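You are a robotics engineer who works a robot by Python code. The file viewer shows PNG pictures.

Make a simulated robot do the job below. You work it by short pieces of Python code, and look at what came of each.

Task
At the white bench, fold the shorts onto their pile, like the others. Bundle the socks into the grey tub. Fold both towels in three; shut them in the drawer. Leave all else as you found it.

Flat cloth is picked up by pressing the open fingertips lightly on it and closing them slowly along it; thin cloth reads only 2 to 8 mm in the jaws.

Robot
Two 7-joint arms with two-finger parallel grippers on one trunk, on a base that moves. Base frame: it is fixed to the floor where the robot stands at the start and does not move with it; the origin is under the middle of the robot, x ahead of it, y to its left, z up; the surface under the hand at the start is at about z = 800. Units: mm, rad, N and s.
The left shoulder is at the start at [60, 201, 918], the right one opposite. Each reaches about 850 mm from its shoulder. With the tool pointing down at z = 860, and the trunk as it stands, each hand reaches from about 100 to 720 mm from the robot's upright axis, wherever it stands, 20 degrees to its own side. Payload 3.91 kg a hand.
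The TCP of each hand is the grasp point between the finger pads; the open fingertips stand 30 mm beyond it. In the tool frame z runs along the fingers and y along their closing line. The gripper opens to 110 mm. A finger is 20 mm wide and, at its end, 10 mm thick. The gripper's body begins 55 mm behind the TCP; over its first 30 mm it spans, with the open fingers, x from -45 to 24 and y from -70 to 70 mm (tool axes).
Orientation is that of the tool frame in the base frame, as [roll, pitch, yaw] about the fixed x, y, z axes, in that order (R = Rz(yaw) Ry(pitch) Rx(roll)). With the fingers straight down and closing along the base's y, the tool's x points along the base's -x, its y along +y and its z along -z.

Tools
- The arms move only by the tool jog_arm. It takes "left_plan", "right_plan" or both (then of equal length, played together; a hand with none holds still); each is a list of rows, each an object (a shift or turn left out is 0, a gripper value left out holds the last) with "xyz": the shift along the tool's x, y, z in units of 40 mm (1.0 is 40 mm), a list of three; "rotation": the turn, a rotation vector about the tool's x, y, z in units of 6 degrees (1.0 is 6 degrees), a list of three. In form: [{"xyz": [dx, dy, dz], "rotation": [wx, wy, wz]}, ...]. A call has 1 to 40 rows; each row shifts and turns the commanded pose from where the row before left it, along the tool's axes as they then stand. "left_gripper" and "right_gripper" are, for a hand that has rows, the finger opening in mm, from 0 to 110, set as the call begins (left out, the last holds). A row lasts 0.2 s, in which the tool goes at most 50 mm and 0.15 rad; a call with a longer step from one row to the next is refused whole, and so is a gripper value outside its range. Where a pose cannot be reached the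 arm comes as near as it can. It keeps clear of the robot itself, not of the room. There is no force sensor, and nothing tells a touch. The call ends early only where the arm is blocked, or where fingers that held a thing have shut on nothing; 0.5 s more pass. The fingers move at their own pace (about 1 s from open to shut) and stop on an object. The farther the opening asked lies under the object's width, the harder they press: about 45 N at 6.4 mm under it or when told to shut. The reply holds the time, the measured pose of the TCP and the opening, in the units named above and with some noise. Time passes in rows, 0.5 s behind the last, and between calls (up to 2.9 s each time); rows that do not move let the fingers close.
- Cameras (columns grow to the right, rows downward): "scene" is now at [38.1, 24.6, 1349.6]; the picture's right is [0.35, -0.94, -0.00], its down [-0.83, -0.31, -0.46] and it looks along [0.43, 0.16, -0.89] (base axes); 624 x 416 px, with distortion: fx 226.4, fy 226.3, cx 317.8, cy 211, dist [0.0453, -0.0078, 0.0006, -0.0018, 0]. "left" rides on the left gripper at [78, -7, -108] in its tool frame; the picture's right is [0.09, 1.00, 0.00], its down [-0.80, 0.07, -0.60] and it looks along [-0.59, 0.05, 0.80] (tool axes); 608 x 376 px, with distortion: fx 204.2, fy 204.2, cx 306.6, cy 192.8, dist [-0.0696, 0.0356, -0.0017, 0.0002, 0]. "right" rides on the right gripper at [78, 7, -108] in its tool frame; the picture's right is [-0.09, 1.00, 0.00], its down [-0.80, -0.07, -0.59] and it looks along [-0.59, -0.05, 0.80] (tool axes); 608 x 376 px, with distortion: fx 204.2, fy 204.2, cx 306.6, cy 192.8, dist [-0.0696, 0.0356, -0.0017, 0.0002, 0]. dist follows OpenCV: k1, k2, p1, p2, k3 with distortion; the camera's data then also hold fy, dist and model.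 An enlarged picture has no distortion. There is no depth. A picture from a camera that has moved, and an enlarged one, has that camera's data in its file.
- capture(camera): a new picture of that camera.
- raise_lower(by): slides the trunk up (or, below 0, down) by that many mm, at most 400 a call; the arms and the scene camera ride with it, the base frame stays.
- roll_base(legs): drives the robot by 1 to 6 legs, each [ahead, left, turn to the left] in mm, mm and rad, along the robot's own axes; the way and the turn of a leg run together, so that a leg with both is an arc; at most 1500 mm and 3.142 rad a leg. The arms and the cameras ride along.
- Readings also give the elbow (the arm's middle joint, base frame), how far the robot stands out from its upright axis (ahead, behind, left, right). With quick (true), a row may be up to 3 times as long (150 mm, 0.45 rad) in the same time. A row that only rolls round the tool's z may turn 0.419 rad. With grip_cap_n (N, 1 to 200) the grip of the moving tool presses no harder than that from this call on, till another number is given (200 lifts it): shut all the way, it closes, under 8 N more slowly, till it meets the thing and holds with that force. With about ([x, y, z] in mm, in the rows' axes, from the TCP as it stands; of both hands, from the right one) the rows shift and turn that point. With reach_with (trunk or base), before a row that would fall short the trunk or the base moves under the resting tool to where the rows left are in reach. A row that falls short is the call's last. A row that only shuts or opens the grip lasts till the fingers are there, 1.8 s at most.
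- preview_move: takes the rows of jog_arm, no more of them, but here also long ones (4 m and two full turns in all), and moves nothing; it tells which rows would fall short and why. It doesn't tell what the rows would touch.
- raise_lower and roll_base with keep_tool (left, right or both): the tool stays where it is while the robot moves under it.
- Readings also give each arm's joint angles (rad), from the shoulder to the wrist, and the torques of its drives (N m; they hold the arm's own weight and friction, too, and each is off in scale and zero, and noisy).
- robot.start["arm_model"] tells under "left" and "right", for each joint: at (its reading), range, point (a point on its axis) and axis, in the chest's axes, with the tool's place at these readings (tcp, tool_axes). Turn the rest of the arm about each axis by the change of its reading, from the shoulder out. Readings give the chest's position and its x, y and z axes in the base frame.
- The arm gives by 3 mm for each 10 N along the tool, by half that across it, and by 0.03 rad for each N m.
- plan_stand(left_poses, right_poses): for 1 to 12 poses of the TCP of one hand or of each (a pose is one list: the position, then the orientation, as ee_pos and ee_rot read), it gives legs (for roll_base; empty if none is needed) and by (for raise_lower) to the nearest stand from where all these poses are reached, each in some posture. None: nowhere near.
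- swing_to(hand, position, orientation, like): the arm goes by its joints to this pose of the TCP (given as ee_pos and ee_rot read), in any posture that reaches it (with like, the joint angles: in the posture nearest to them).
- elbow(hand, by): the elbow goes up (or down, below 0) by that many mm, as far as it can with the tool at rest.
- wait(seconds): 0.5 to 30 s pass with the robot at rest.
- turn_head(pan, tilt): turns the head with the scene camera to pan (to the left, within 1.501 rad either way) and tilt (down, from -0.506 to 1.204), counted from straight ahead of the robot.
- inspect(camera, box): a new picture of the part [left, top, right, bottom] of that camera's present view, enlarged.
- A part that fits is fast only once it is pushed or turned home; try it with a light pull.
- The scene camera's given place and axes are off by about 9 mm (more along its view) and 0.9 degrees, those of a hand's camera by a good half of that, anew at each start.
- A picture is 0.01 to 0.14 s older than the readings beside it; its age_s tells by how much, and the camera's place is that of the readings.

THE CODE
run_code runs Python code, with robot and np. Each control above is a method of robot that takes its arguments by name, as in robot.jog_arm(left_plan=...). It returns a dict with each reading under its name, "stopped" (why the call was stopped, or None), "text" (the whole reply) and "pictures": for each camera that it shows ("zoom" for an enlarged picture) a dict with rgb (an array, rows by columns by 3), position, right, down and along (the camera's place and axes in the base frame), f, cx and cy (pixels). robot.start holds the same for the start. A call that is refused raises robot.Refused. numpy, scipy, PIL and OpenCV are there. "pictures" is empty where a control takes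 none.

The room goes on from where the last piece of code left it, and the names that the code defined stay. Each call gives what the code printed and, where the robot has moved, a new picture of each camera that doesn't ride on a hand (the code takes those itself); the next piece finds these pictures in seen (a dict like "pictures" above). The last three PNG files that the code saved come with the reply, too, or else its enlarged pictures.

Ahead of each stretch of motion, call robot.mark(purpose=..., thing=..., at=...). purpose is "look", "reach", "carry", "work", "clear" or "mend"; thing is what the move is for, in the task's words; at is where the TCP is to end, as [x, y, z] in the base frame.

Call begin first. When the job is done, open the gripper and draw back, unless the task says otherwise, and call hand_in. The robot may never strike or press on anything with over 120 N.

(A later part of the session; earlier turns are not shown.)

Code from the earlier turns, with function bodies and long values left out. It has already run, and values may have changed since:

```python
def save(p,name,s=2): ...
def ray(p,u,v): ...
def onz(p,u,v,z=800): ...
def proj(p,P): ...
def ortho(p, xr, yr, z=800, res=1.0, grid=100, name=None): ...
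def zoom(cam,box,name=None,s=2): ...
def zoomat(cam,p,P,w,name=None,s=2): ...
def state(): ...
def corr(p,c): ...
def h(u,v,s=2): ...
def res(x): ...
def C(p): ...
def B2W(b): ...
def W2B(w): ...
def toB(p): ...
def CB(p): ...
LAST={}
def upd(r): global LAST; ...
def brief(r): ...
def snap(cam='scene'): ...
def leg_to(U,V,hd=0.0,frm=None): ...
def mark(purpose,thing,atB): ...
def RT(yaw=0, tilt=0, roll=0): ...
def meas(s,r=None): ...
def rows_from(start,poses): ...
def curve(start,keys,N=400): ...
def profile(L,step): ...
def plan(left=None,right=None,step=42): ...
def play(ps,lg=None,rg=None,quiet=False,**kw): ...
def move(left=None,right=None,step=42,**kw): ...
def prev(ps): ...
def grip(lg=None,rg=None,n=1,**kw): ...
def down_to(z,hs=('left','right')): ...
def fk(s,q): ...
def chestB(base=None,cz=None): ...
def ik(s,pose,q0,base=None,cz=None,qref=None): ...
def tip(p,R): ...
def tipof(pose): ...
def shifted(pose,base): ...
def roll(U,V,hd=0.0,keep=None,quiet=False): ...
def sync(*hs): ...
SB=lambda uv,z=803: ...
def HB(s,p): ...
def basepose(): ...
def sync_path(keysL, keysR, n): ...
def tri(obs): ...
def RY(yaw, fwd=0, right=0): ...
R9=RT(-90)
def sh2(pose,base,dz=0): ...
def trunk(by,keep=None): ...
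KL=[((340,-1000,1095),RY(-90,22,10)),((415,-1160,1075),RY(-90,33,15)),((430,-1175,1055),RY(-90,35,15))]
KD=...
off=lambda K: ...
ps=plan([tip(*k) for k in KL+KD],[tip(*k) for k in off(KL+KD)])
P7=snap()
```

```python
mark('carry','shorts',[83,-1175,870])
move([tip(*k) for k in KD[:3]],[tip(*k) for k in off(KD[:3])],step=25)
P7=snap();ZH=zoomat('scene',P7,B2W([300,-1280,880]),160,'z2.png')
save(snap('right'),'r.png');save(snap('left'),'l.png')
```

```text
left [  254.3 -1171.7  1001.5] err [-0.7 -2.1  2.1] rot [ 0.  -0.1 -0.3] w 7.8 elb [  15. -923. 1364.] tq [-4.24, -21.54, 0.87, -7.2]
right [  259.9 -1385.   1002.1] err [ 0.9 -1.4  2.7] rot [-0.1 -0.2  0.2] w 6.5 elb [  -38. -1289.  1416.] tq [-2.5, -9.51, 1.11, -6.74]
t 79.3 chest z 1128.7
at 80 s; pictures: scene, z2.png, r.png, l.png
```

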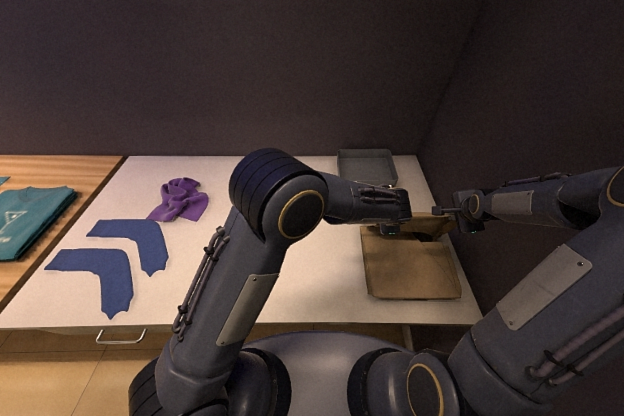

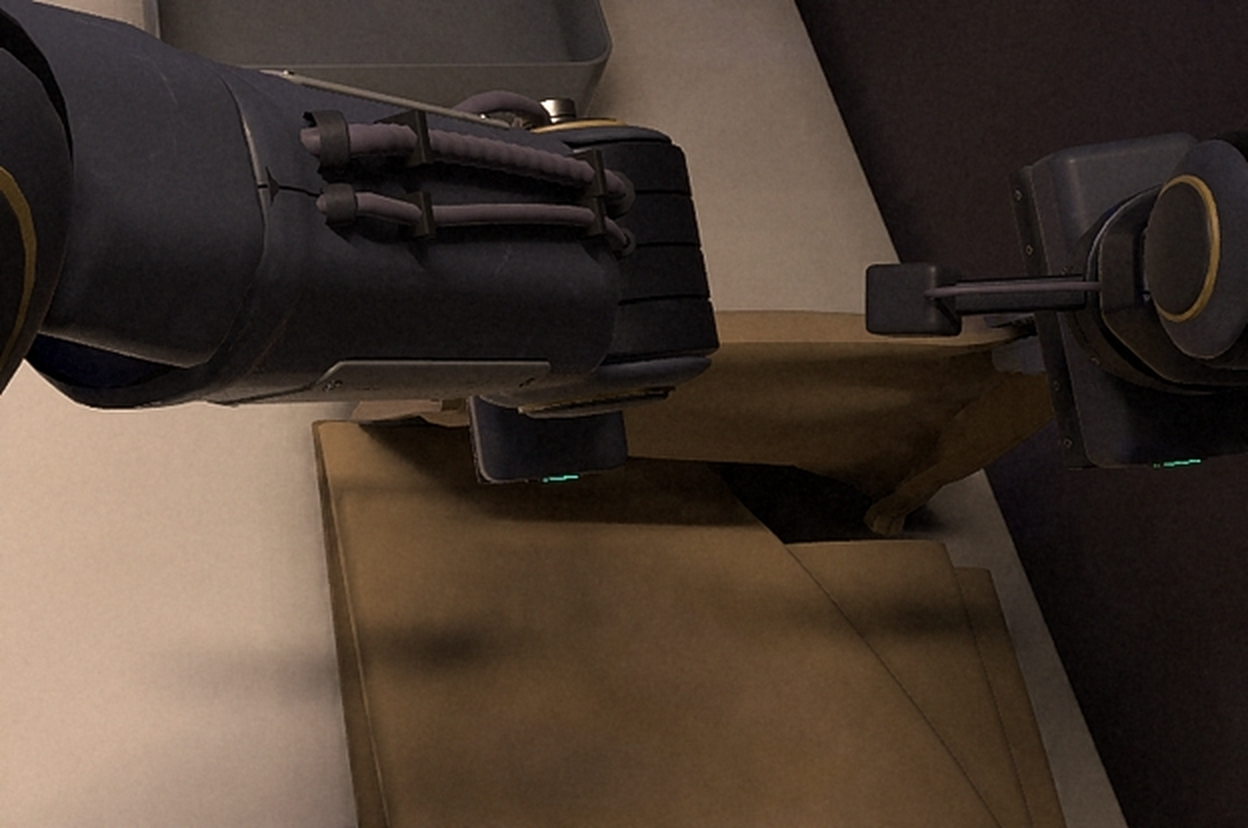

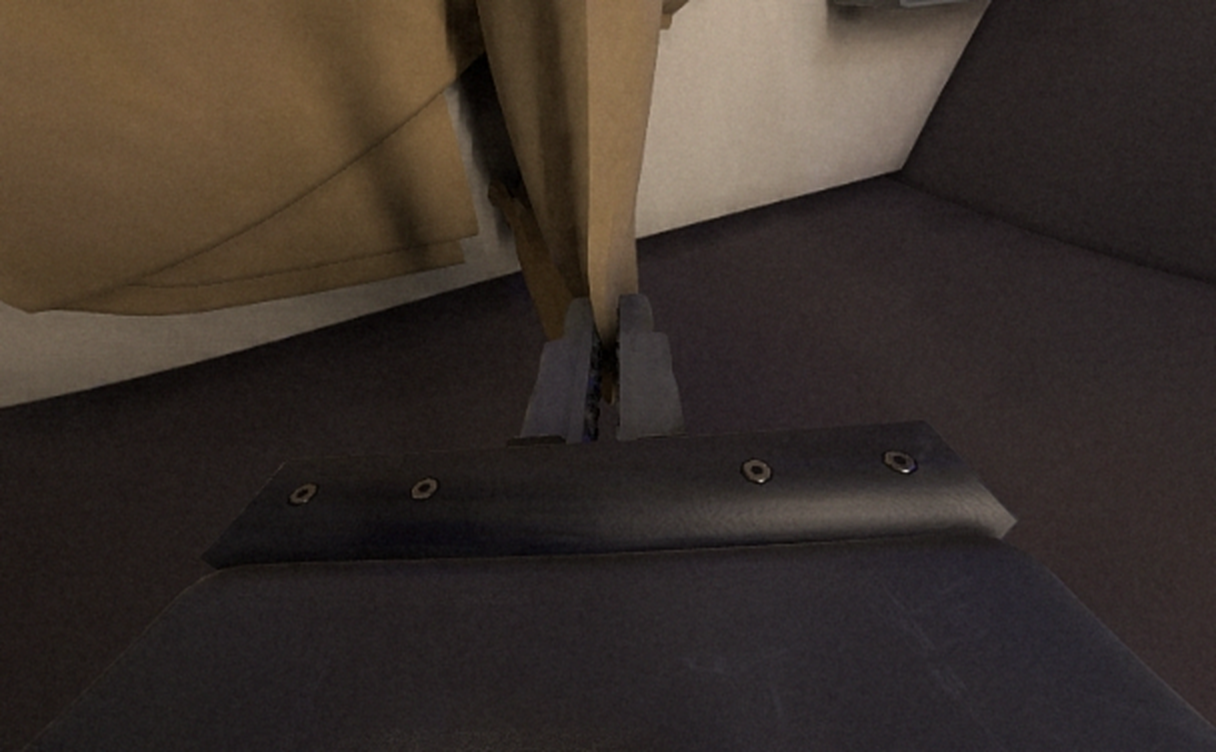

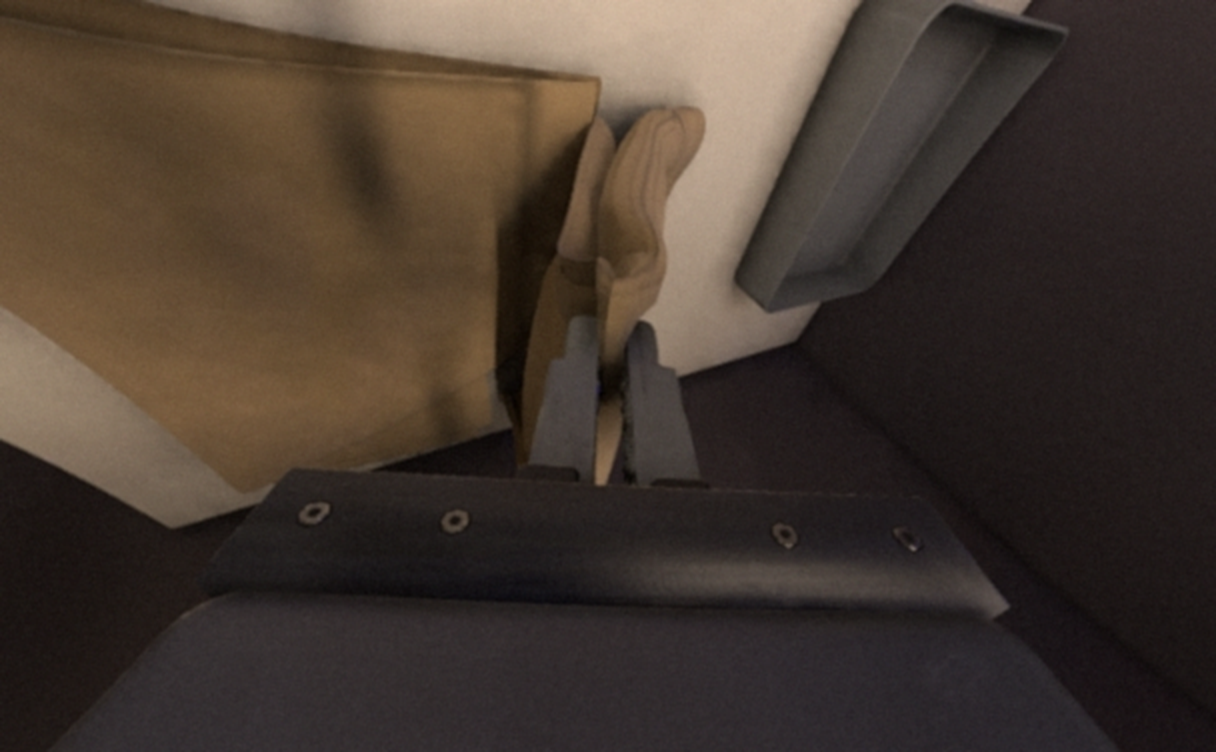

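```python
KD2=[((200,-1173,932),RY(-90,30,12)),((135,-1173,878),RY(-90,30,12)),((97,-1173,846),RY(-90,32,10))]
move([tip(*k) for k in KD2],[tip(*k) for k in off(KD2)],step=22)
P7=snap();ZH=zoomat('scene',P7,B2W([200,-1280,840]),160,'z2.png')
save(snap('right'),'r.png');save(snap('left'),'l.png')
```

```text
left [   82.2 -1170.1   873.5] err [ 1.1 -1.5  2.4] rot [-0.  -0.3  0.1] w 7.8 elb [ -156. -1048.  1315.] tq [-2.8, -18.71, -1.74, -1.57]
right [   86.3 -1384.9   874.1] err [ 1.2 -2.3  3. ] rot [-0.2 -0.3  0.1] w 6.5 elb [   10. -1342.  1356.] tq [-1.11, -9.34, -0.12, -1.65]
t 82.6 chest z 1128.2
at 83 s; pictures: scene, z2.png, r.png, l.png
```

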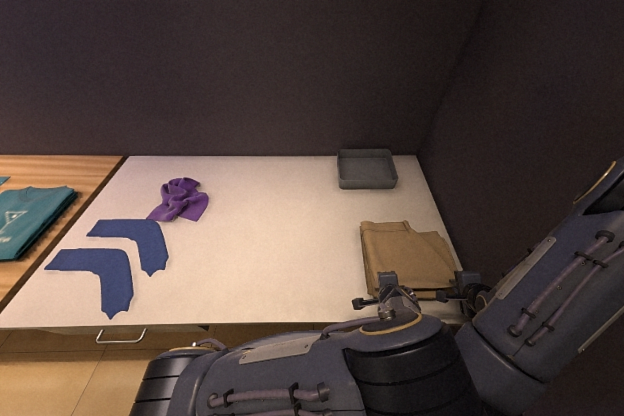

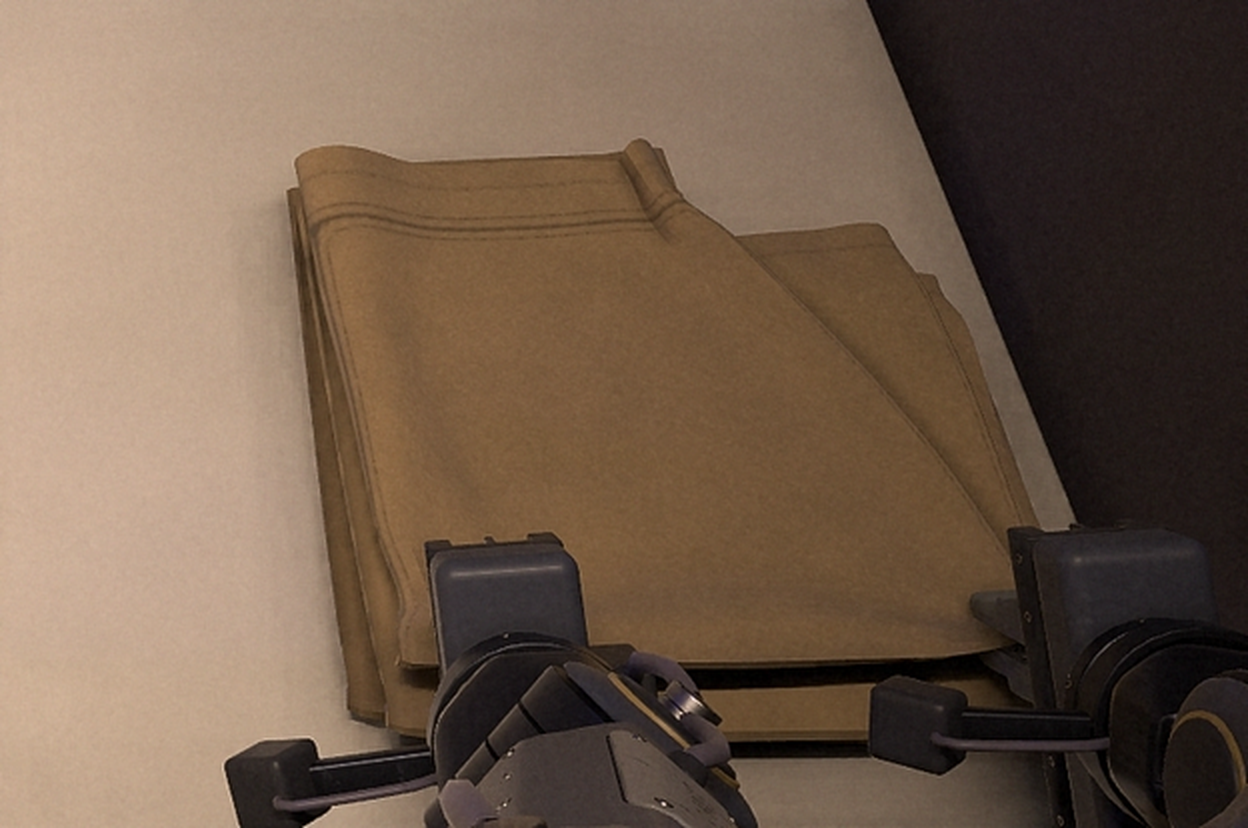

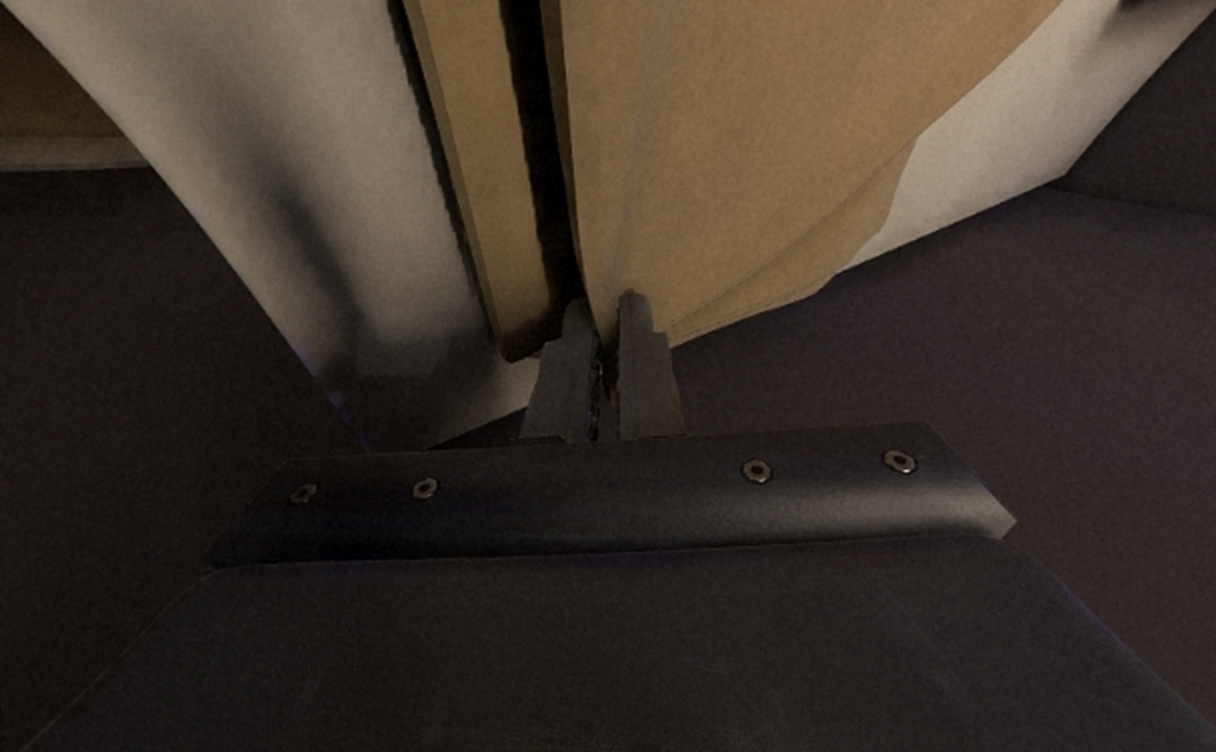

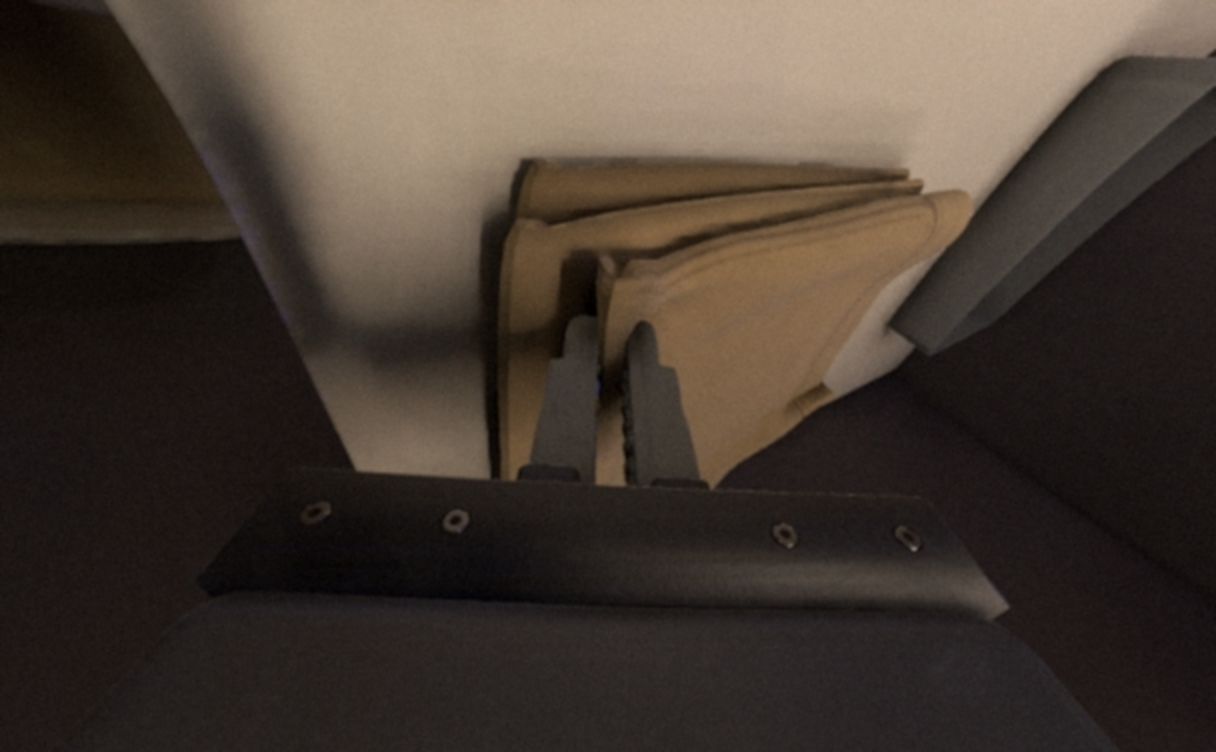

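```python
K=[((89,-1171,841),RY(-90,32,10))]
move([tip(*k) for k in K],[tip(*k) for k in off(K)],step=10)
mark('clear','shorts',[60,-1165,930])
grip(lg=32,rg=32,n=1)
K=[((68,-1171,850),RY(-90,26,10)),((52,-1169,872),RY(-90,16,10)),((70,-1150,915),RY(-90,5,8))]
ps=plan([tip(*k) for k in K],[tip(*k) for k in off(K)],step=22); r=prev(ps)
if 'every row' in r['text']: play(ps)
P7=snap();ZH=zoomat('scene',P7,B2W([200,-1280,840]),160,'z2.png')
save(snap('right'),'r.png');save(snap('left'),'l.png')
```

```text
left [   75.2 -1168.5   870.7] err [ 2.1 -1.9  4.6] rot [-0.1 -0.7  0. ] w 8.2 elb [ -135. -1041.  1322.] tq [-2.82, -15.62, 0.92, 0.09]
right [   79.2 -1383.1   870.2] err [ 2.1 -2.5  4.1] rot [-0.2 -0.8  0. ] w 7.1 elb [   16. -1344.  1349.] tq [-0.01, -6.56, -0.92, 0.84]
t 83.9 chest z 1128.5
left [   72.8 -1167.3   868.5] err [-0.3 -0.7  2.4] rot [-0.  -0.1  0. ] w 32.0 elb [ -133. -1041.  1322.] tq [-2.23, -19.42, -2.28, -3.87]
right [   77.9 -1381.8   868.6] err [ 0.8 -1.2  2.5] rot [-0.1 -0.3  0.1] w 32.0 elb [   18. -1343.  1348.] tq [-2.61, -8.49, 0.8, -0.27]
t 85.3 chest z 1128.4
every row is in reach
left [   67.  -1145.7   945.9] err [-0.3  0.1  1.3] rot [ 0.1 -0.1 -0.2] w 32.0 elb [  41. -889. 1363.] tq [-4.33, -18.72, 4.56, -4.92]
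right [   72.4 -1360.2   946.6] err [ 1.1 -0.4  2. ] rot [-0.1 -0.3  0.1] w 32.0 elb [  -68. -1276.  1433.] tq [-1.88, -5.08, 1.33, -3.79]
t 88.6 chest z 1128.4
at 89 s; pictures: scene, z2.png, r.png, l.png
```

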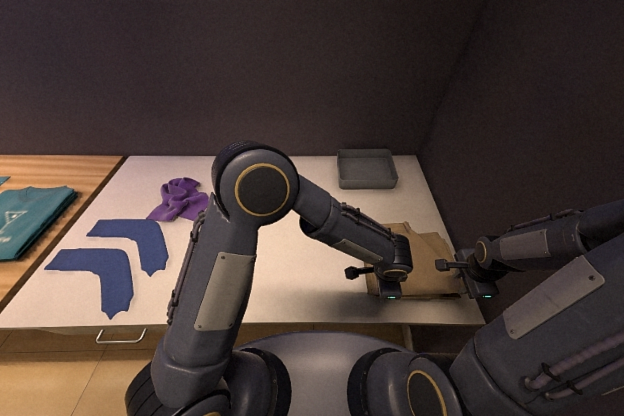

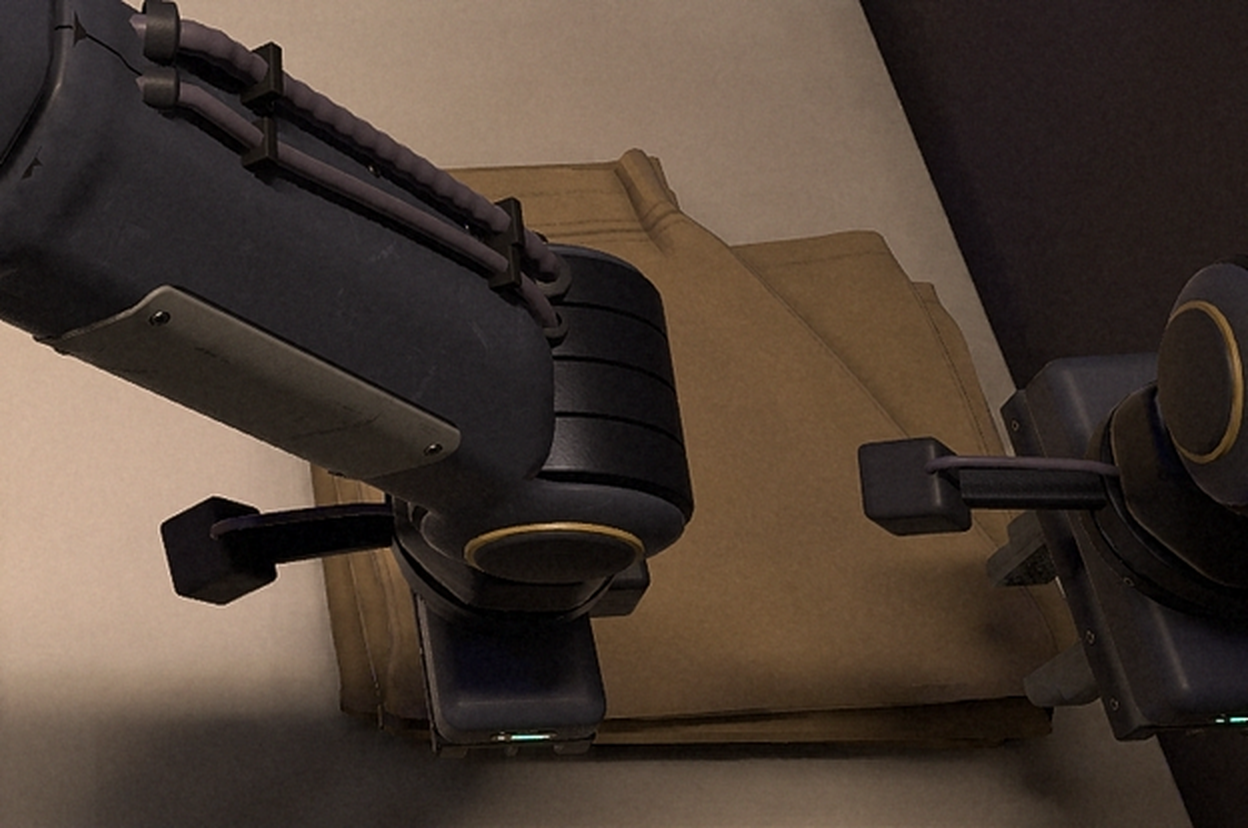

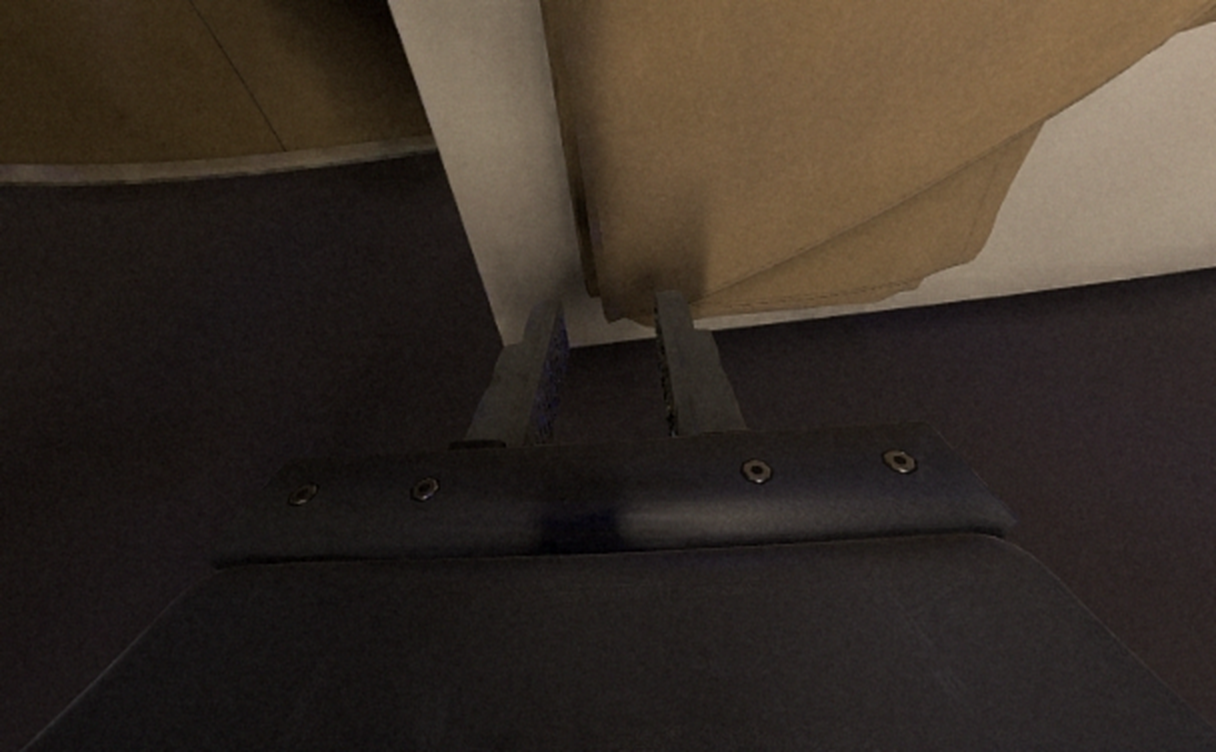

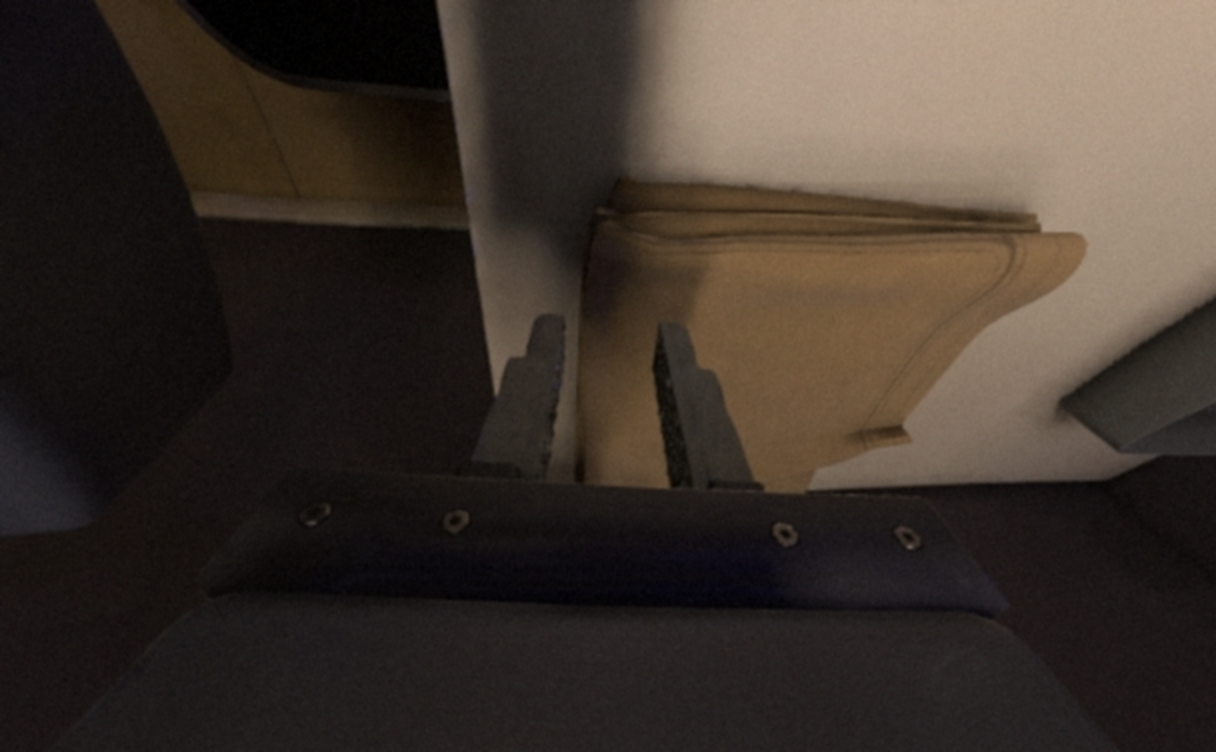

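```python
mark('mend','shorts',[315,-1280,905])
move(left=[tip((130,-1000,930),RT(-60)),tip((200,-740,930),RT(0))],right=[tip((200,-1320,915),RY(-90,5,8)),tip((312,-1278,880),RY(-90,8,5))],rg=0,lg=56,step=46)
P7=snap();ZH=zoomat('scene',P7,B2W([220,-1280,840]),130,'z2.png')
HR=snap('right');save(HR,'r.png')
ortho(CB(ZH),(0,420),(-1500,-1050),z=830,res=0.5,grid=50,name='b.png');
```

```text
left [ 200.1 -740.5  962.2] err [ 0.1 -0.5  2.2] rot [-0.1 -0.3 -0.2] w 56.1 elb [   4. -671. 1404.] tq [-4.5, -15.28, 2.78, -4.59]
right [  308.5 -1276.4   912.4] err [ 0.7 -1.   2.8] rot [-0.2  0.1  0. ] w 0.0 elb [   75. -1234.  1352.] tq [-4.44, -13.31, 1.7, -5.81]
t 92.6 chest z 1129.4
at 93 s; pictures: scene, z2.png, r.png, b.png
```

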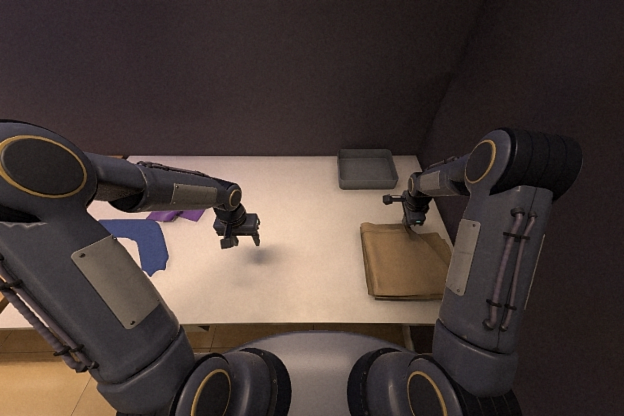

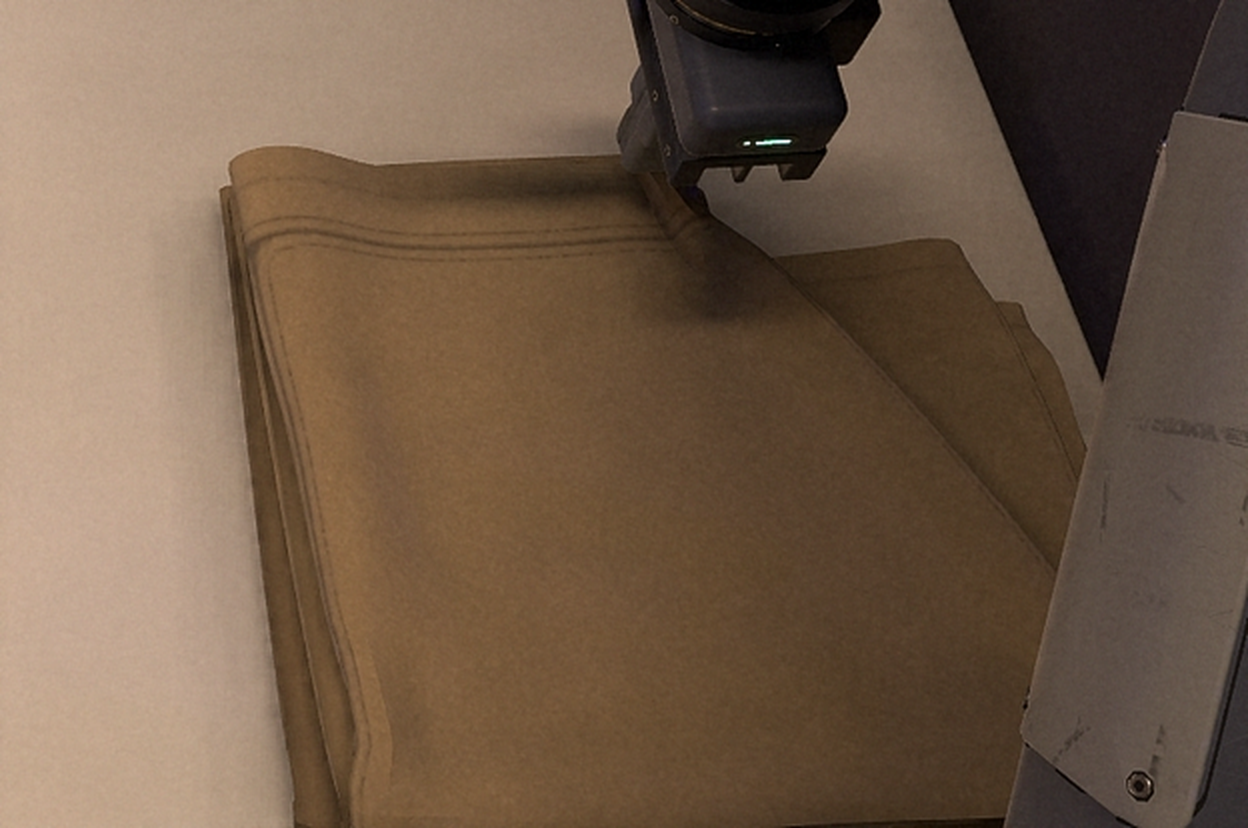

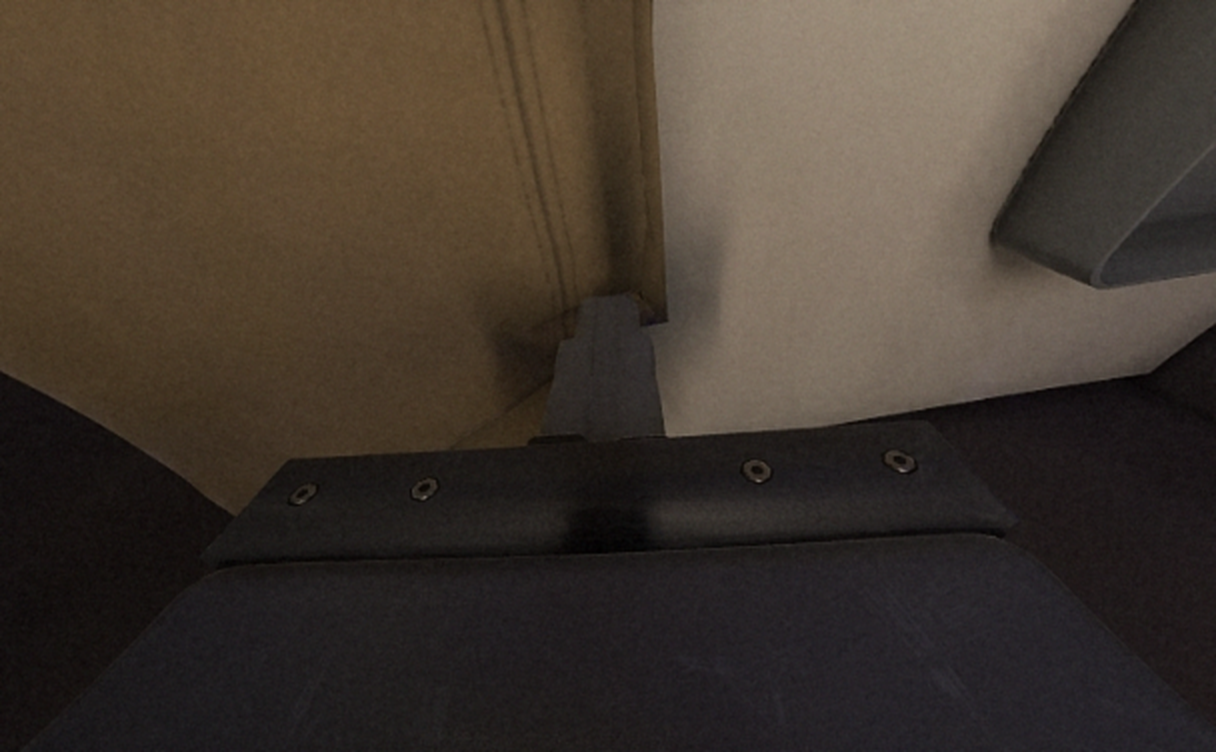

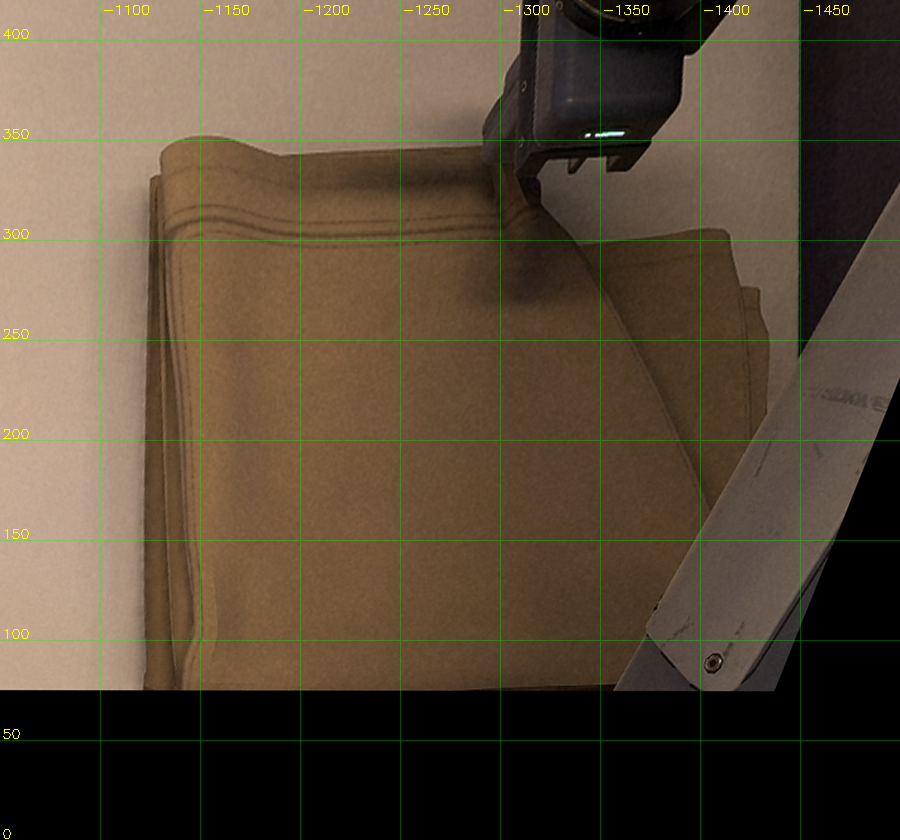

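```python
sync()
Rb=RY(-90,0,0)
move(right=[tip((324,-1272,850),Rb),tip((325,-1274,834),Rb),tip((325,-1300,833),Rb),tip((325,-1338,833),Rb),tip((322,-1348,850),Rb),tip((300,-1330,900),Rb)],step=20)
P7=snap();ZH=zoomat('scene',P7,B2W([220,-1280,840]),130,'z2.png')
HR=snap('right');save(HR,'r.png')
```

```text
right [  299.8 -1329.5   930.6] err [-0.2  0.5  0.6] rot [ 0.  -0.3  0.2] w 0.0 elb [   66. -1283.  1342.] tq [-5.14, -14.34, 1.64, -5.7]
t 95.6 chest z 1128.9
at 96 s; pictures: scene, z2.png, r.png
```

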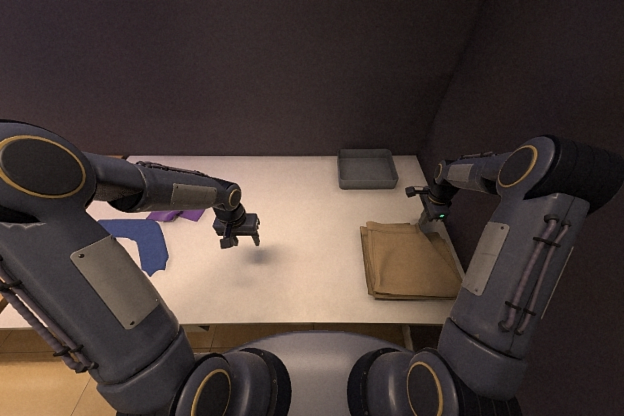

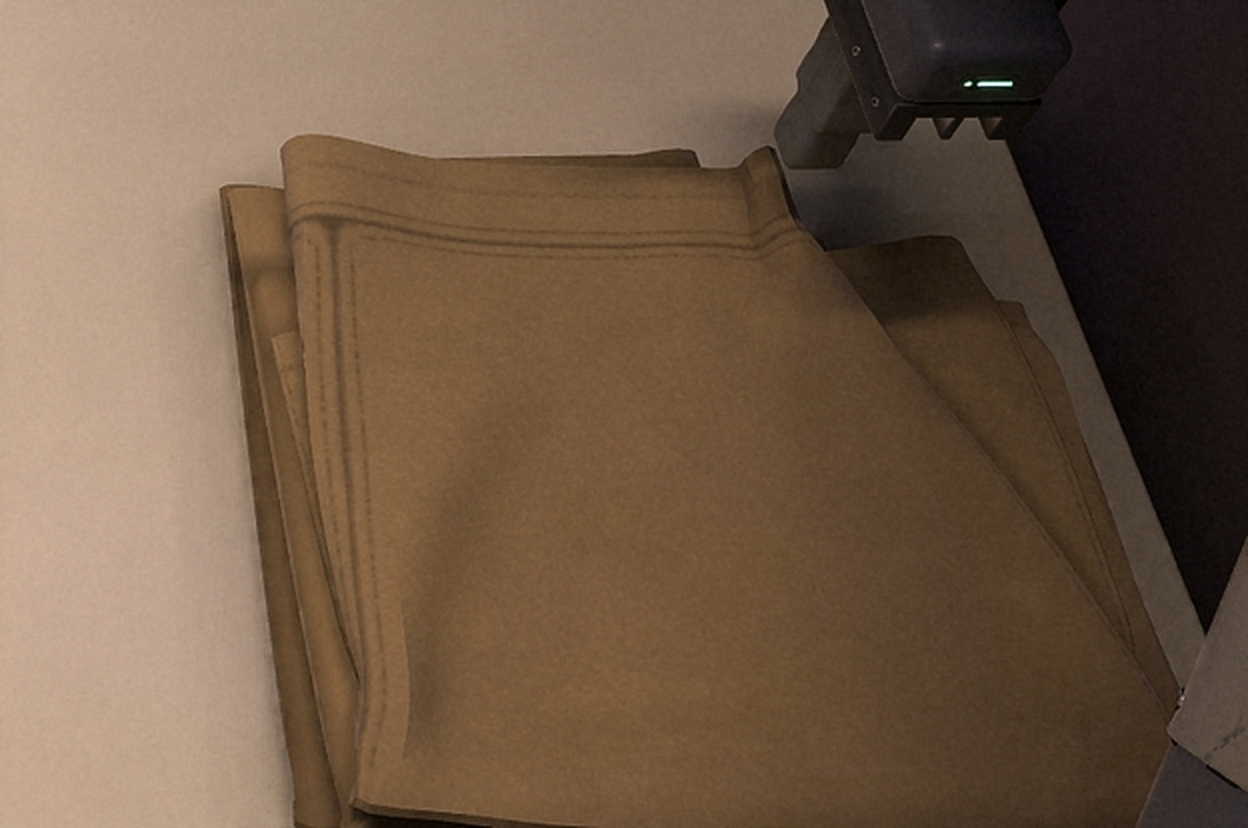

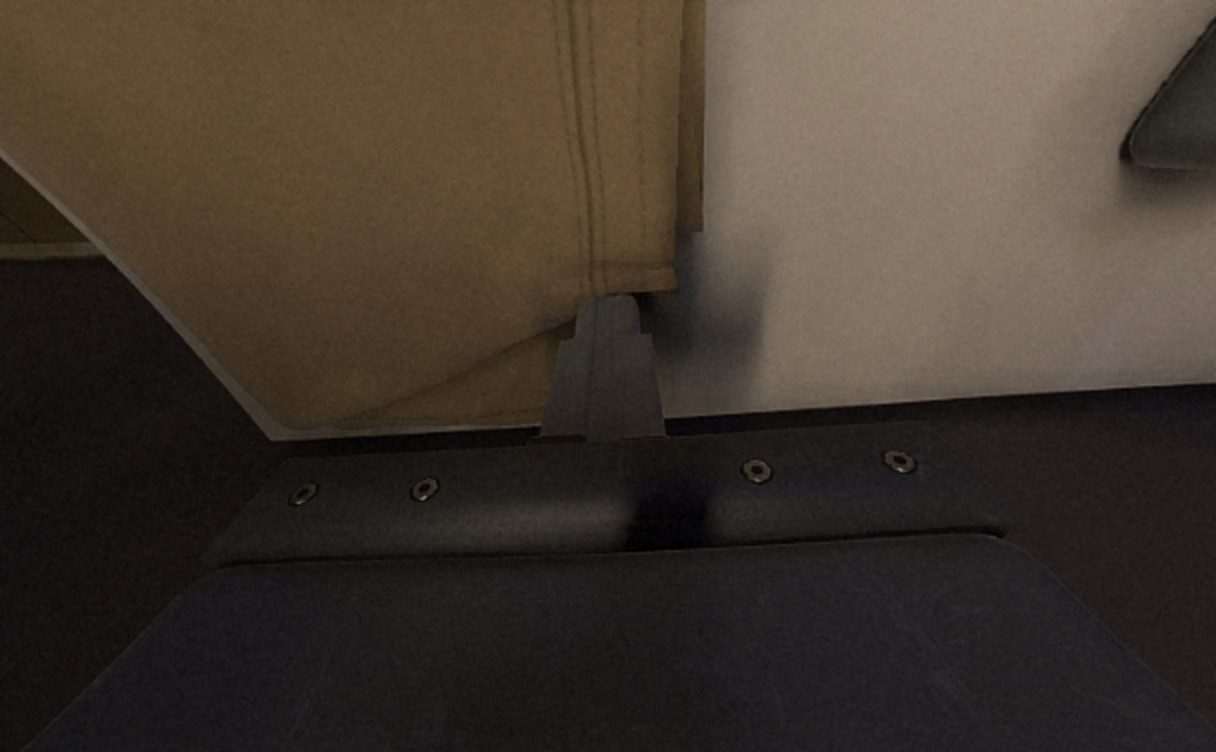

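```python
Hr=HB('right',HR)
print(tri([(CB(ZH),h(695,150)),(Hr,h(703,232))]))
print(tri([(CB(ZH),h(742,168)),(Hr,h(672,264))]))
print(tri([(CB(ZH),h(772,148)),(Hr,h(676,290))]))
print(tri([(CB(ZH),h(755,248)),(Hr,h(592,268))]))
ortho(CB(ZH),(0,420),(-1500,-1050),z=832,res=0.5,grid=50,name='b.png');
```

```text
(array([  346.9, -1321.7,   832.3]), [1.3, 1.3])
(array([  330.3, -1332.4,   843.8]), [0.9, 0.9])
(array([  330.4, -1339.7,   857.7]), [0.9, 0.9])
(array([  292.4, -1329.2,   844.3]), [2.5, 2.5])
at 96 s; pictures: b.png
```

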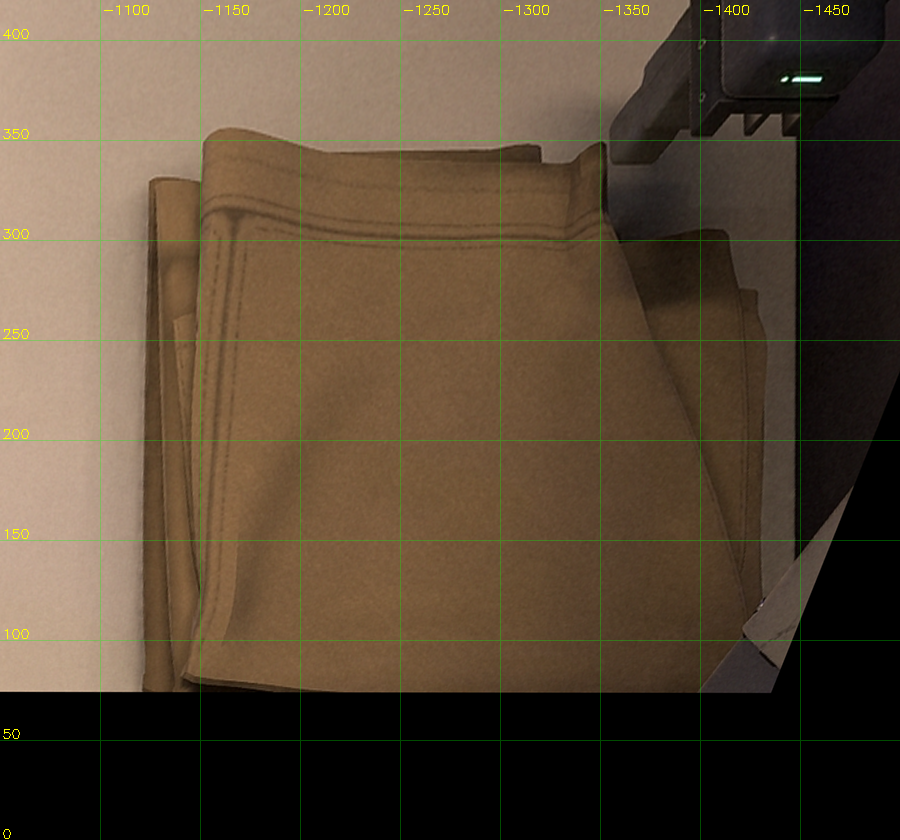

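```python
mark('mend','shorts',[318,-1258,864])
R0=RT(0)
move(right=[tip((312,-1285,885),RT(-35)),tip((317,-1268,862),R0),tip((317,-1271,848),R0),tip((317,-1282,839),R0),tip((317,-1283,833),R0)],rg=110,step=30)
move(right=[tip((320,-1259,833),R0)],step=10)
mark('clear','shorts',[250,-1170,960])
move(right=[tip((320,-1259,870),R0),tip((300,-1230,915),R0),tip((230,-1130,930),R0)],step=40)
P7=snap();ZH=zoomat('scene',P7,B2W([220,-1280,840]),130,'z2.png')
HR=snap('right');save(HR,'r.png')
```

```text
right [  317.2 -1281.    867.3] err [0.2 2.  4.3] rot [ 0.8 -0.1  0.1] w 109.8 elb [   90. -1314.  1288.] tq [-2.94, -12.25, 1.94, -4.82]
t 100.1 chest z 1128.8
right [  320.3 -1261.5   867.3] err [ 0.3 -2.5  4.3] rot [ 0.5 -0.1  0.2] w 109.1 elb [   96. -1302.  1289.] tq [-5.97, -9.7, 4.3, -2.31]
t 101.6 chest z 1128.6
right [  228.9 -1129.4   960.4] err [-1.1  0.6  0.4] rot [-0.1 -0.2  0.1] w 109.5 elb [   36. -1247.  1384.] tq [-3.36, -10.41, 3.84, -5.52]
t 103.6 chest z 1128.8
at 104 s; pictures: scene, z2.png, r.png
```

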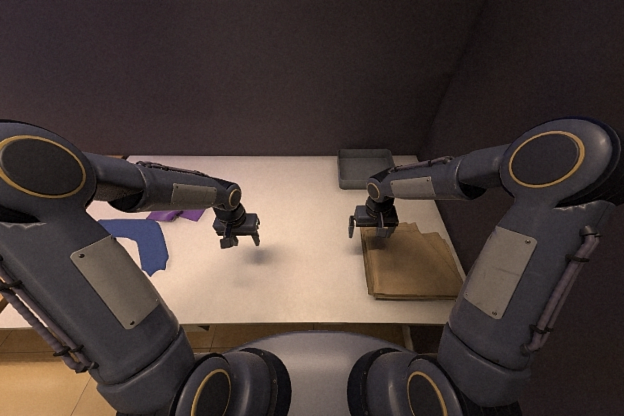

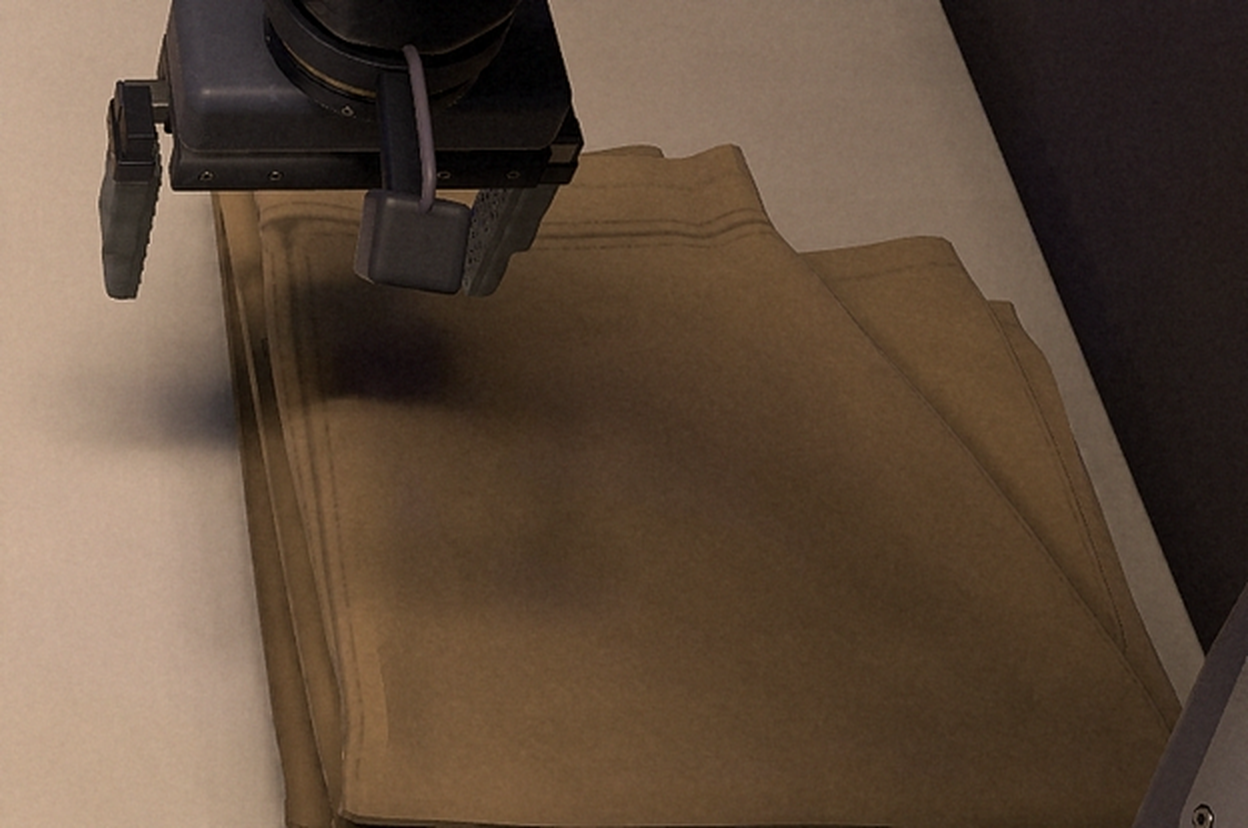

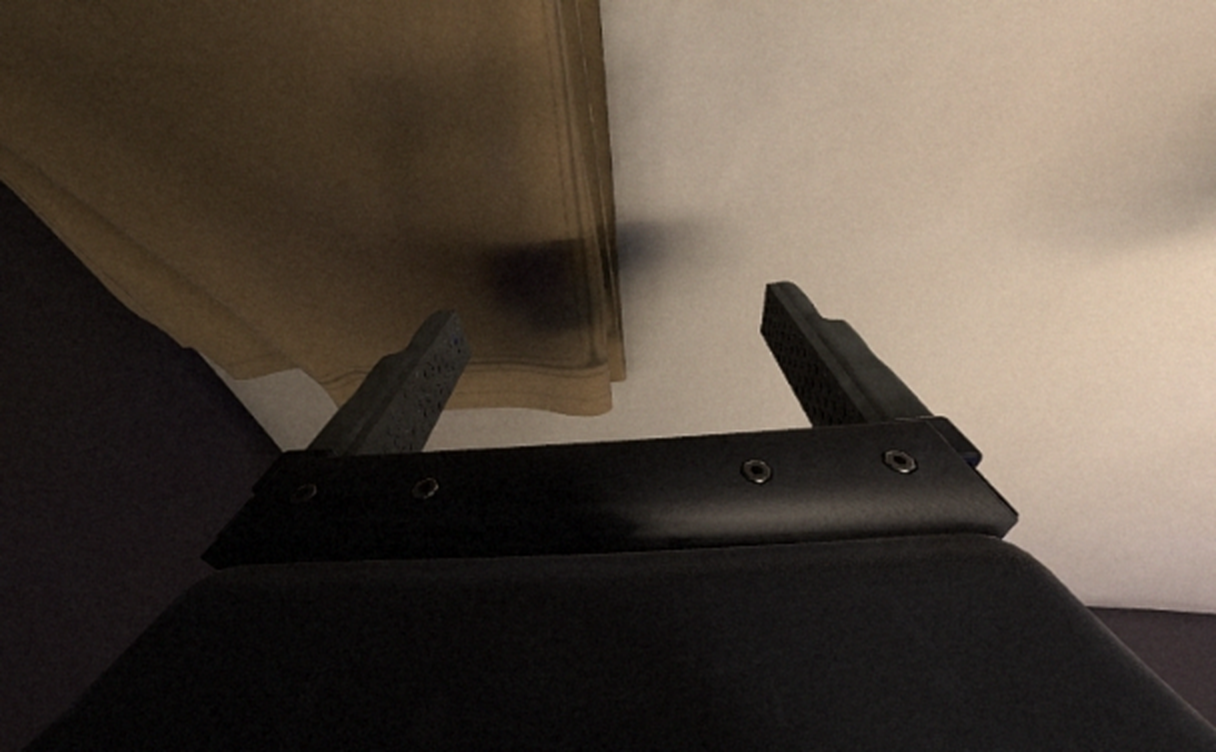

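```python
mark('reach','socks',[180,-15,960])
roll(-255,-250,0); sync()
P8=snap();ZH=zoomat('scene',P8,B2W([300,-250,805]),230,'z2.png')
ortho(CB(ZH),(-50,700),(-560,60),z=804,res=0.7,grid=50,name='a.png');
Zt=zoomat('scene',P8,B2W([500,-360,820]),104,'z.png')
```

```text
base [-2.55500e+02 -2.56344e+02  5.00000e-03] stopped None t 107.6 [520.0, 290.0, 360.0, 350.0]
left [172.8 -26.5 962.4] err [-0.2  0.8  1. ]
right [ 204.2 -416.2  960.3] err [-1.   0.3  0.3]
at 108 s; pictures: scene, z2.png, a.png, z.png
```

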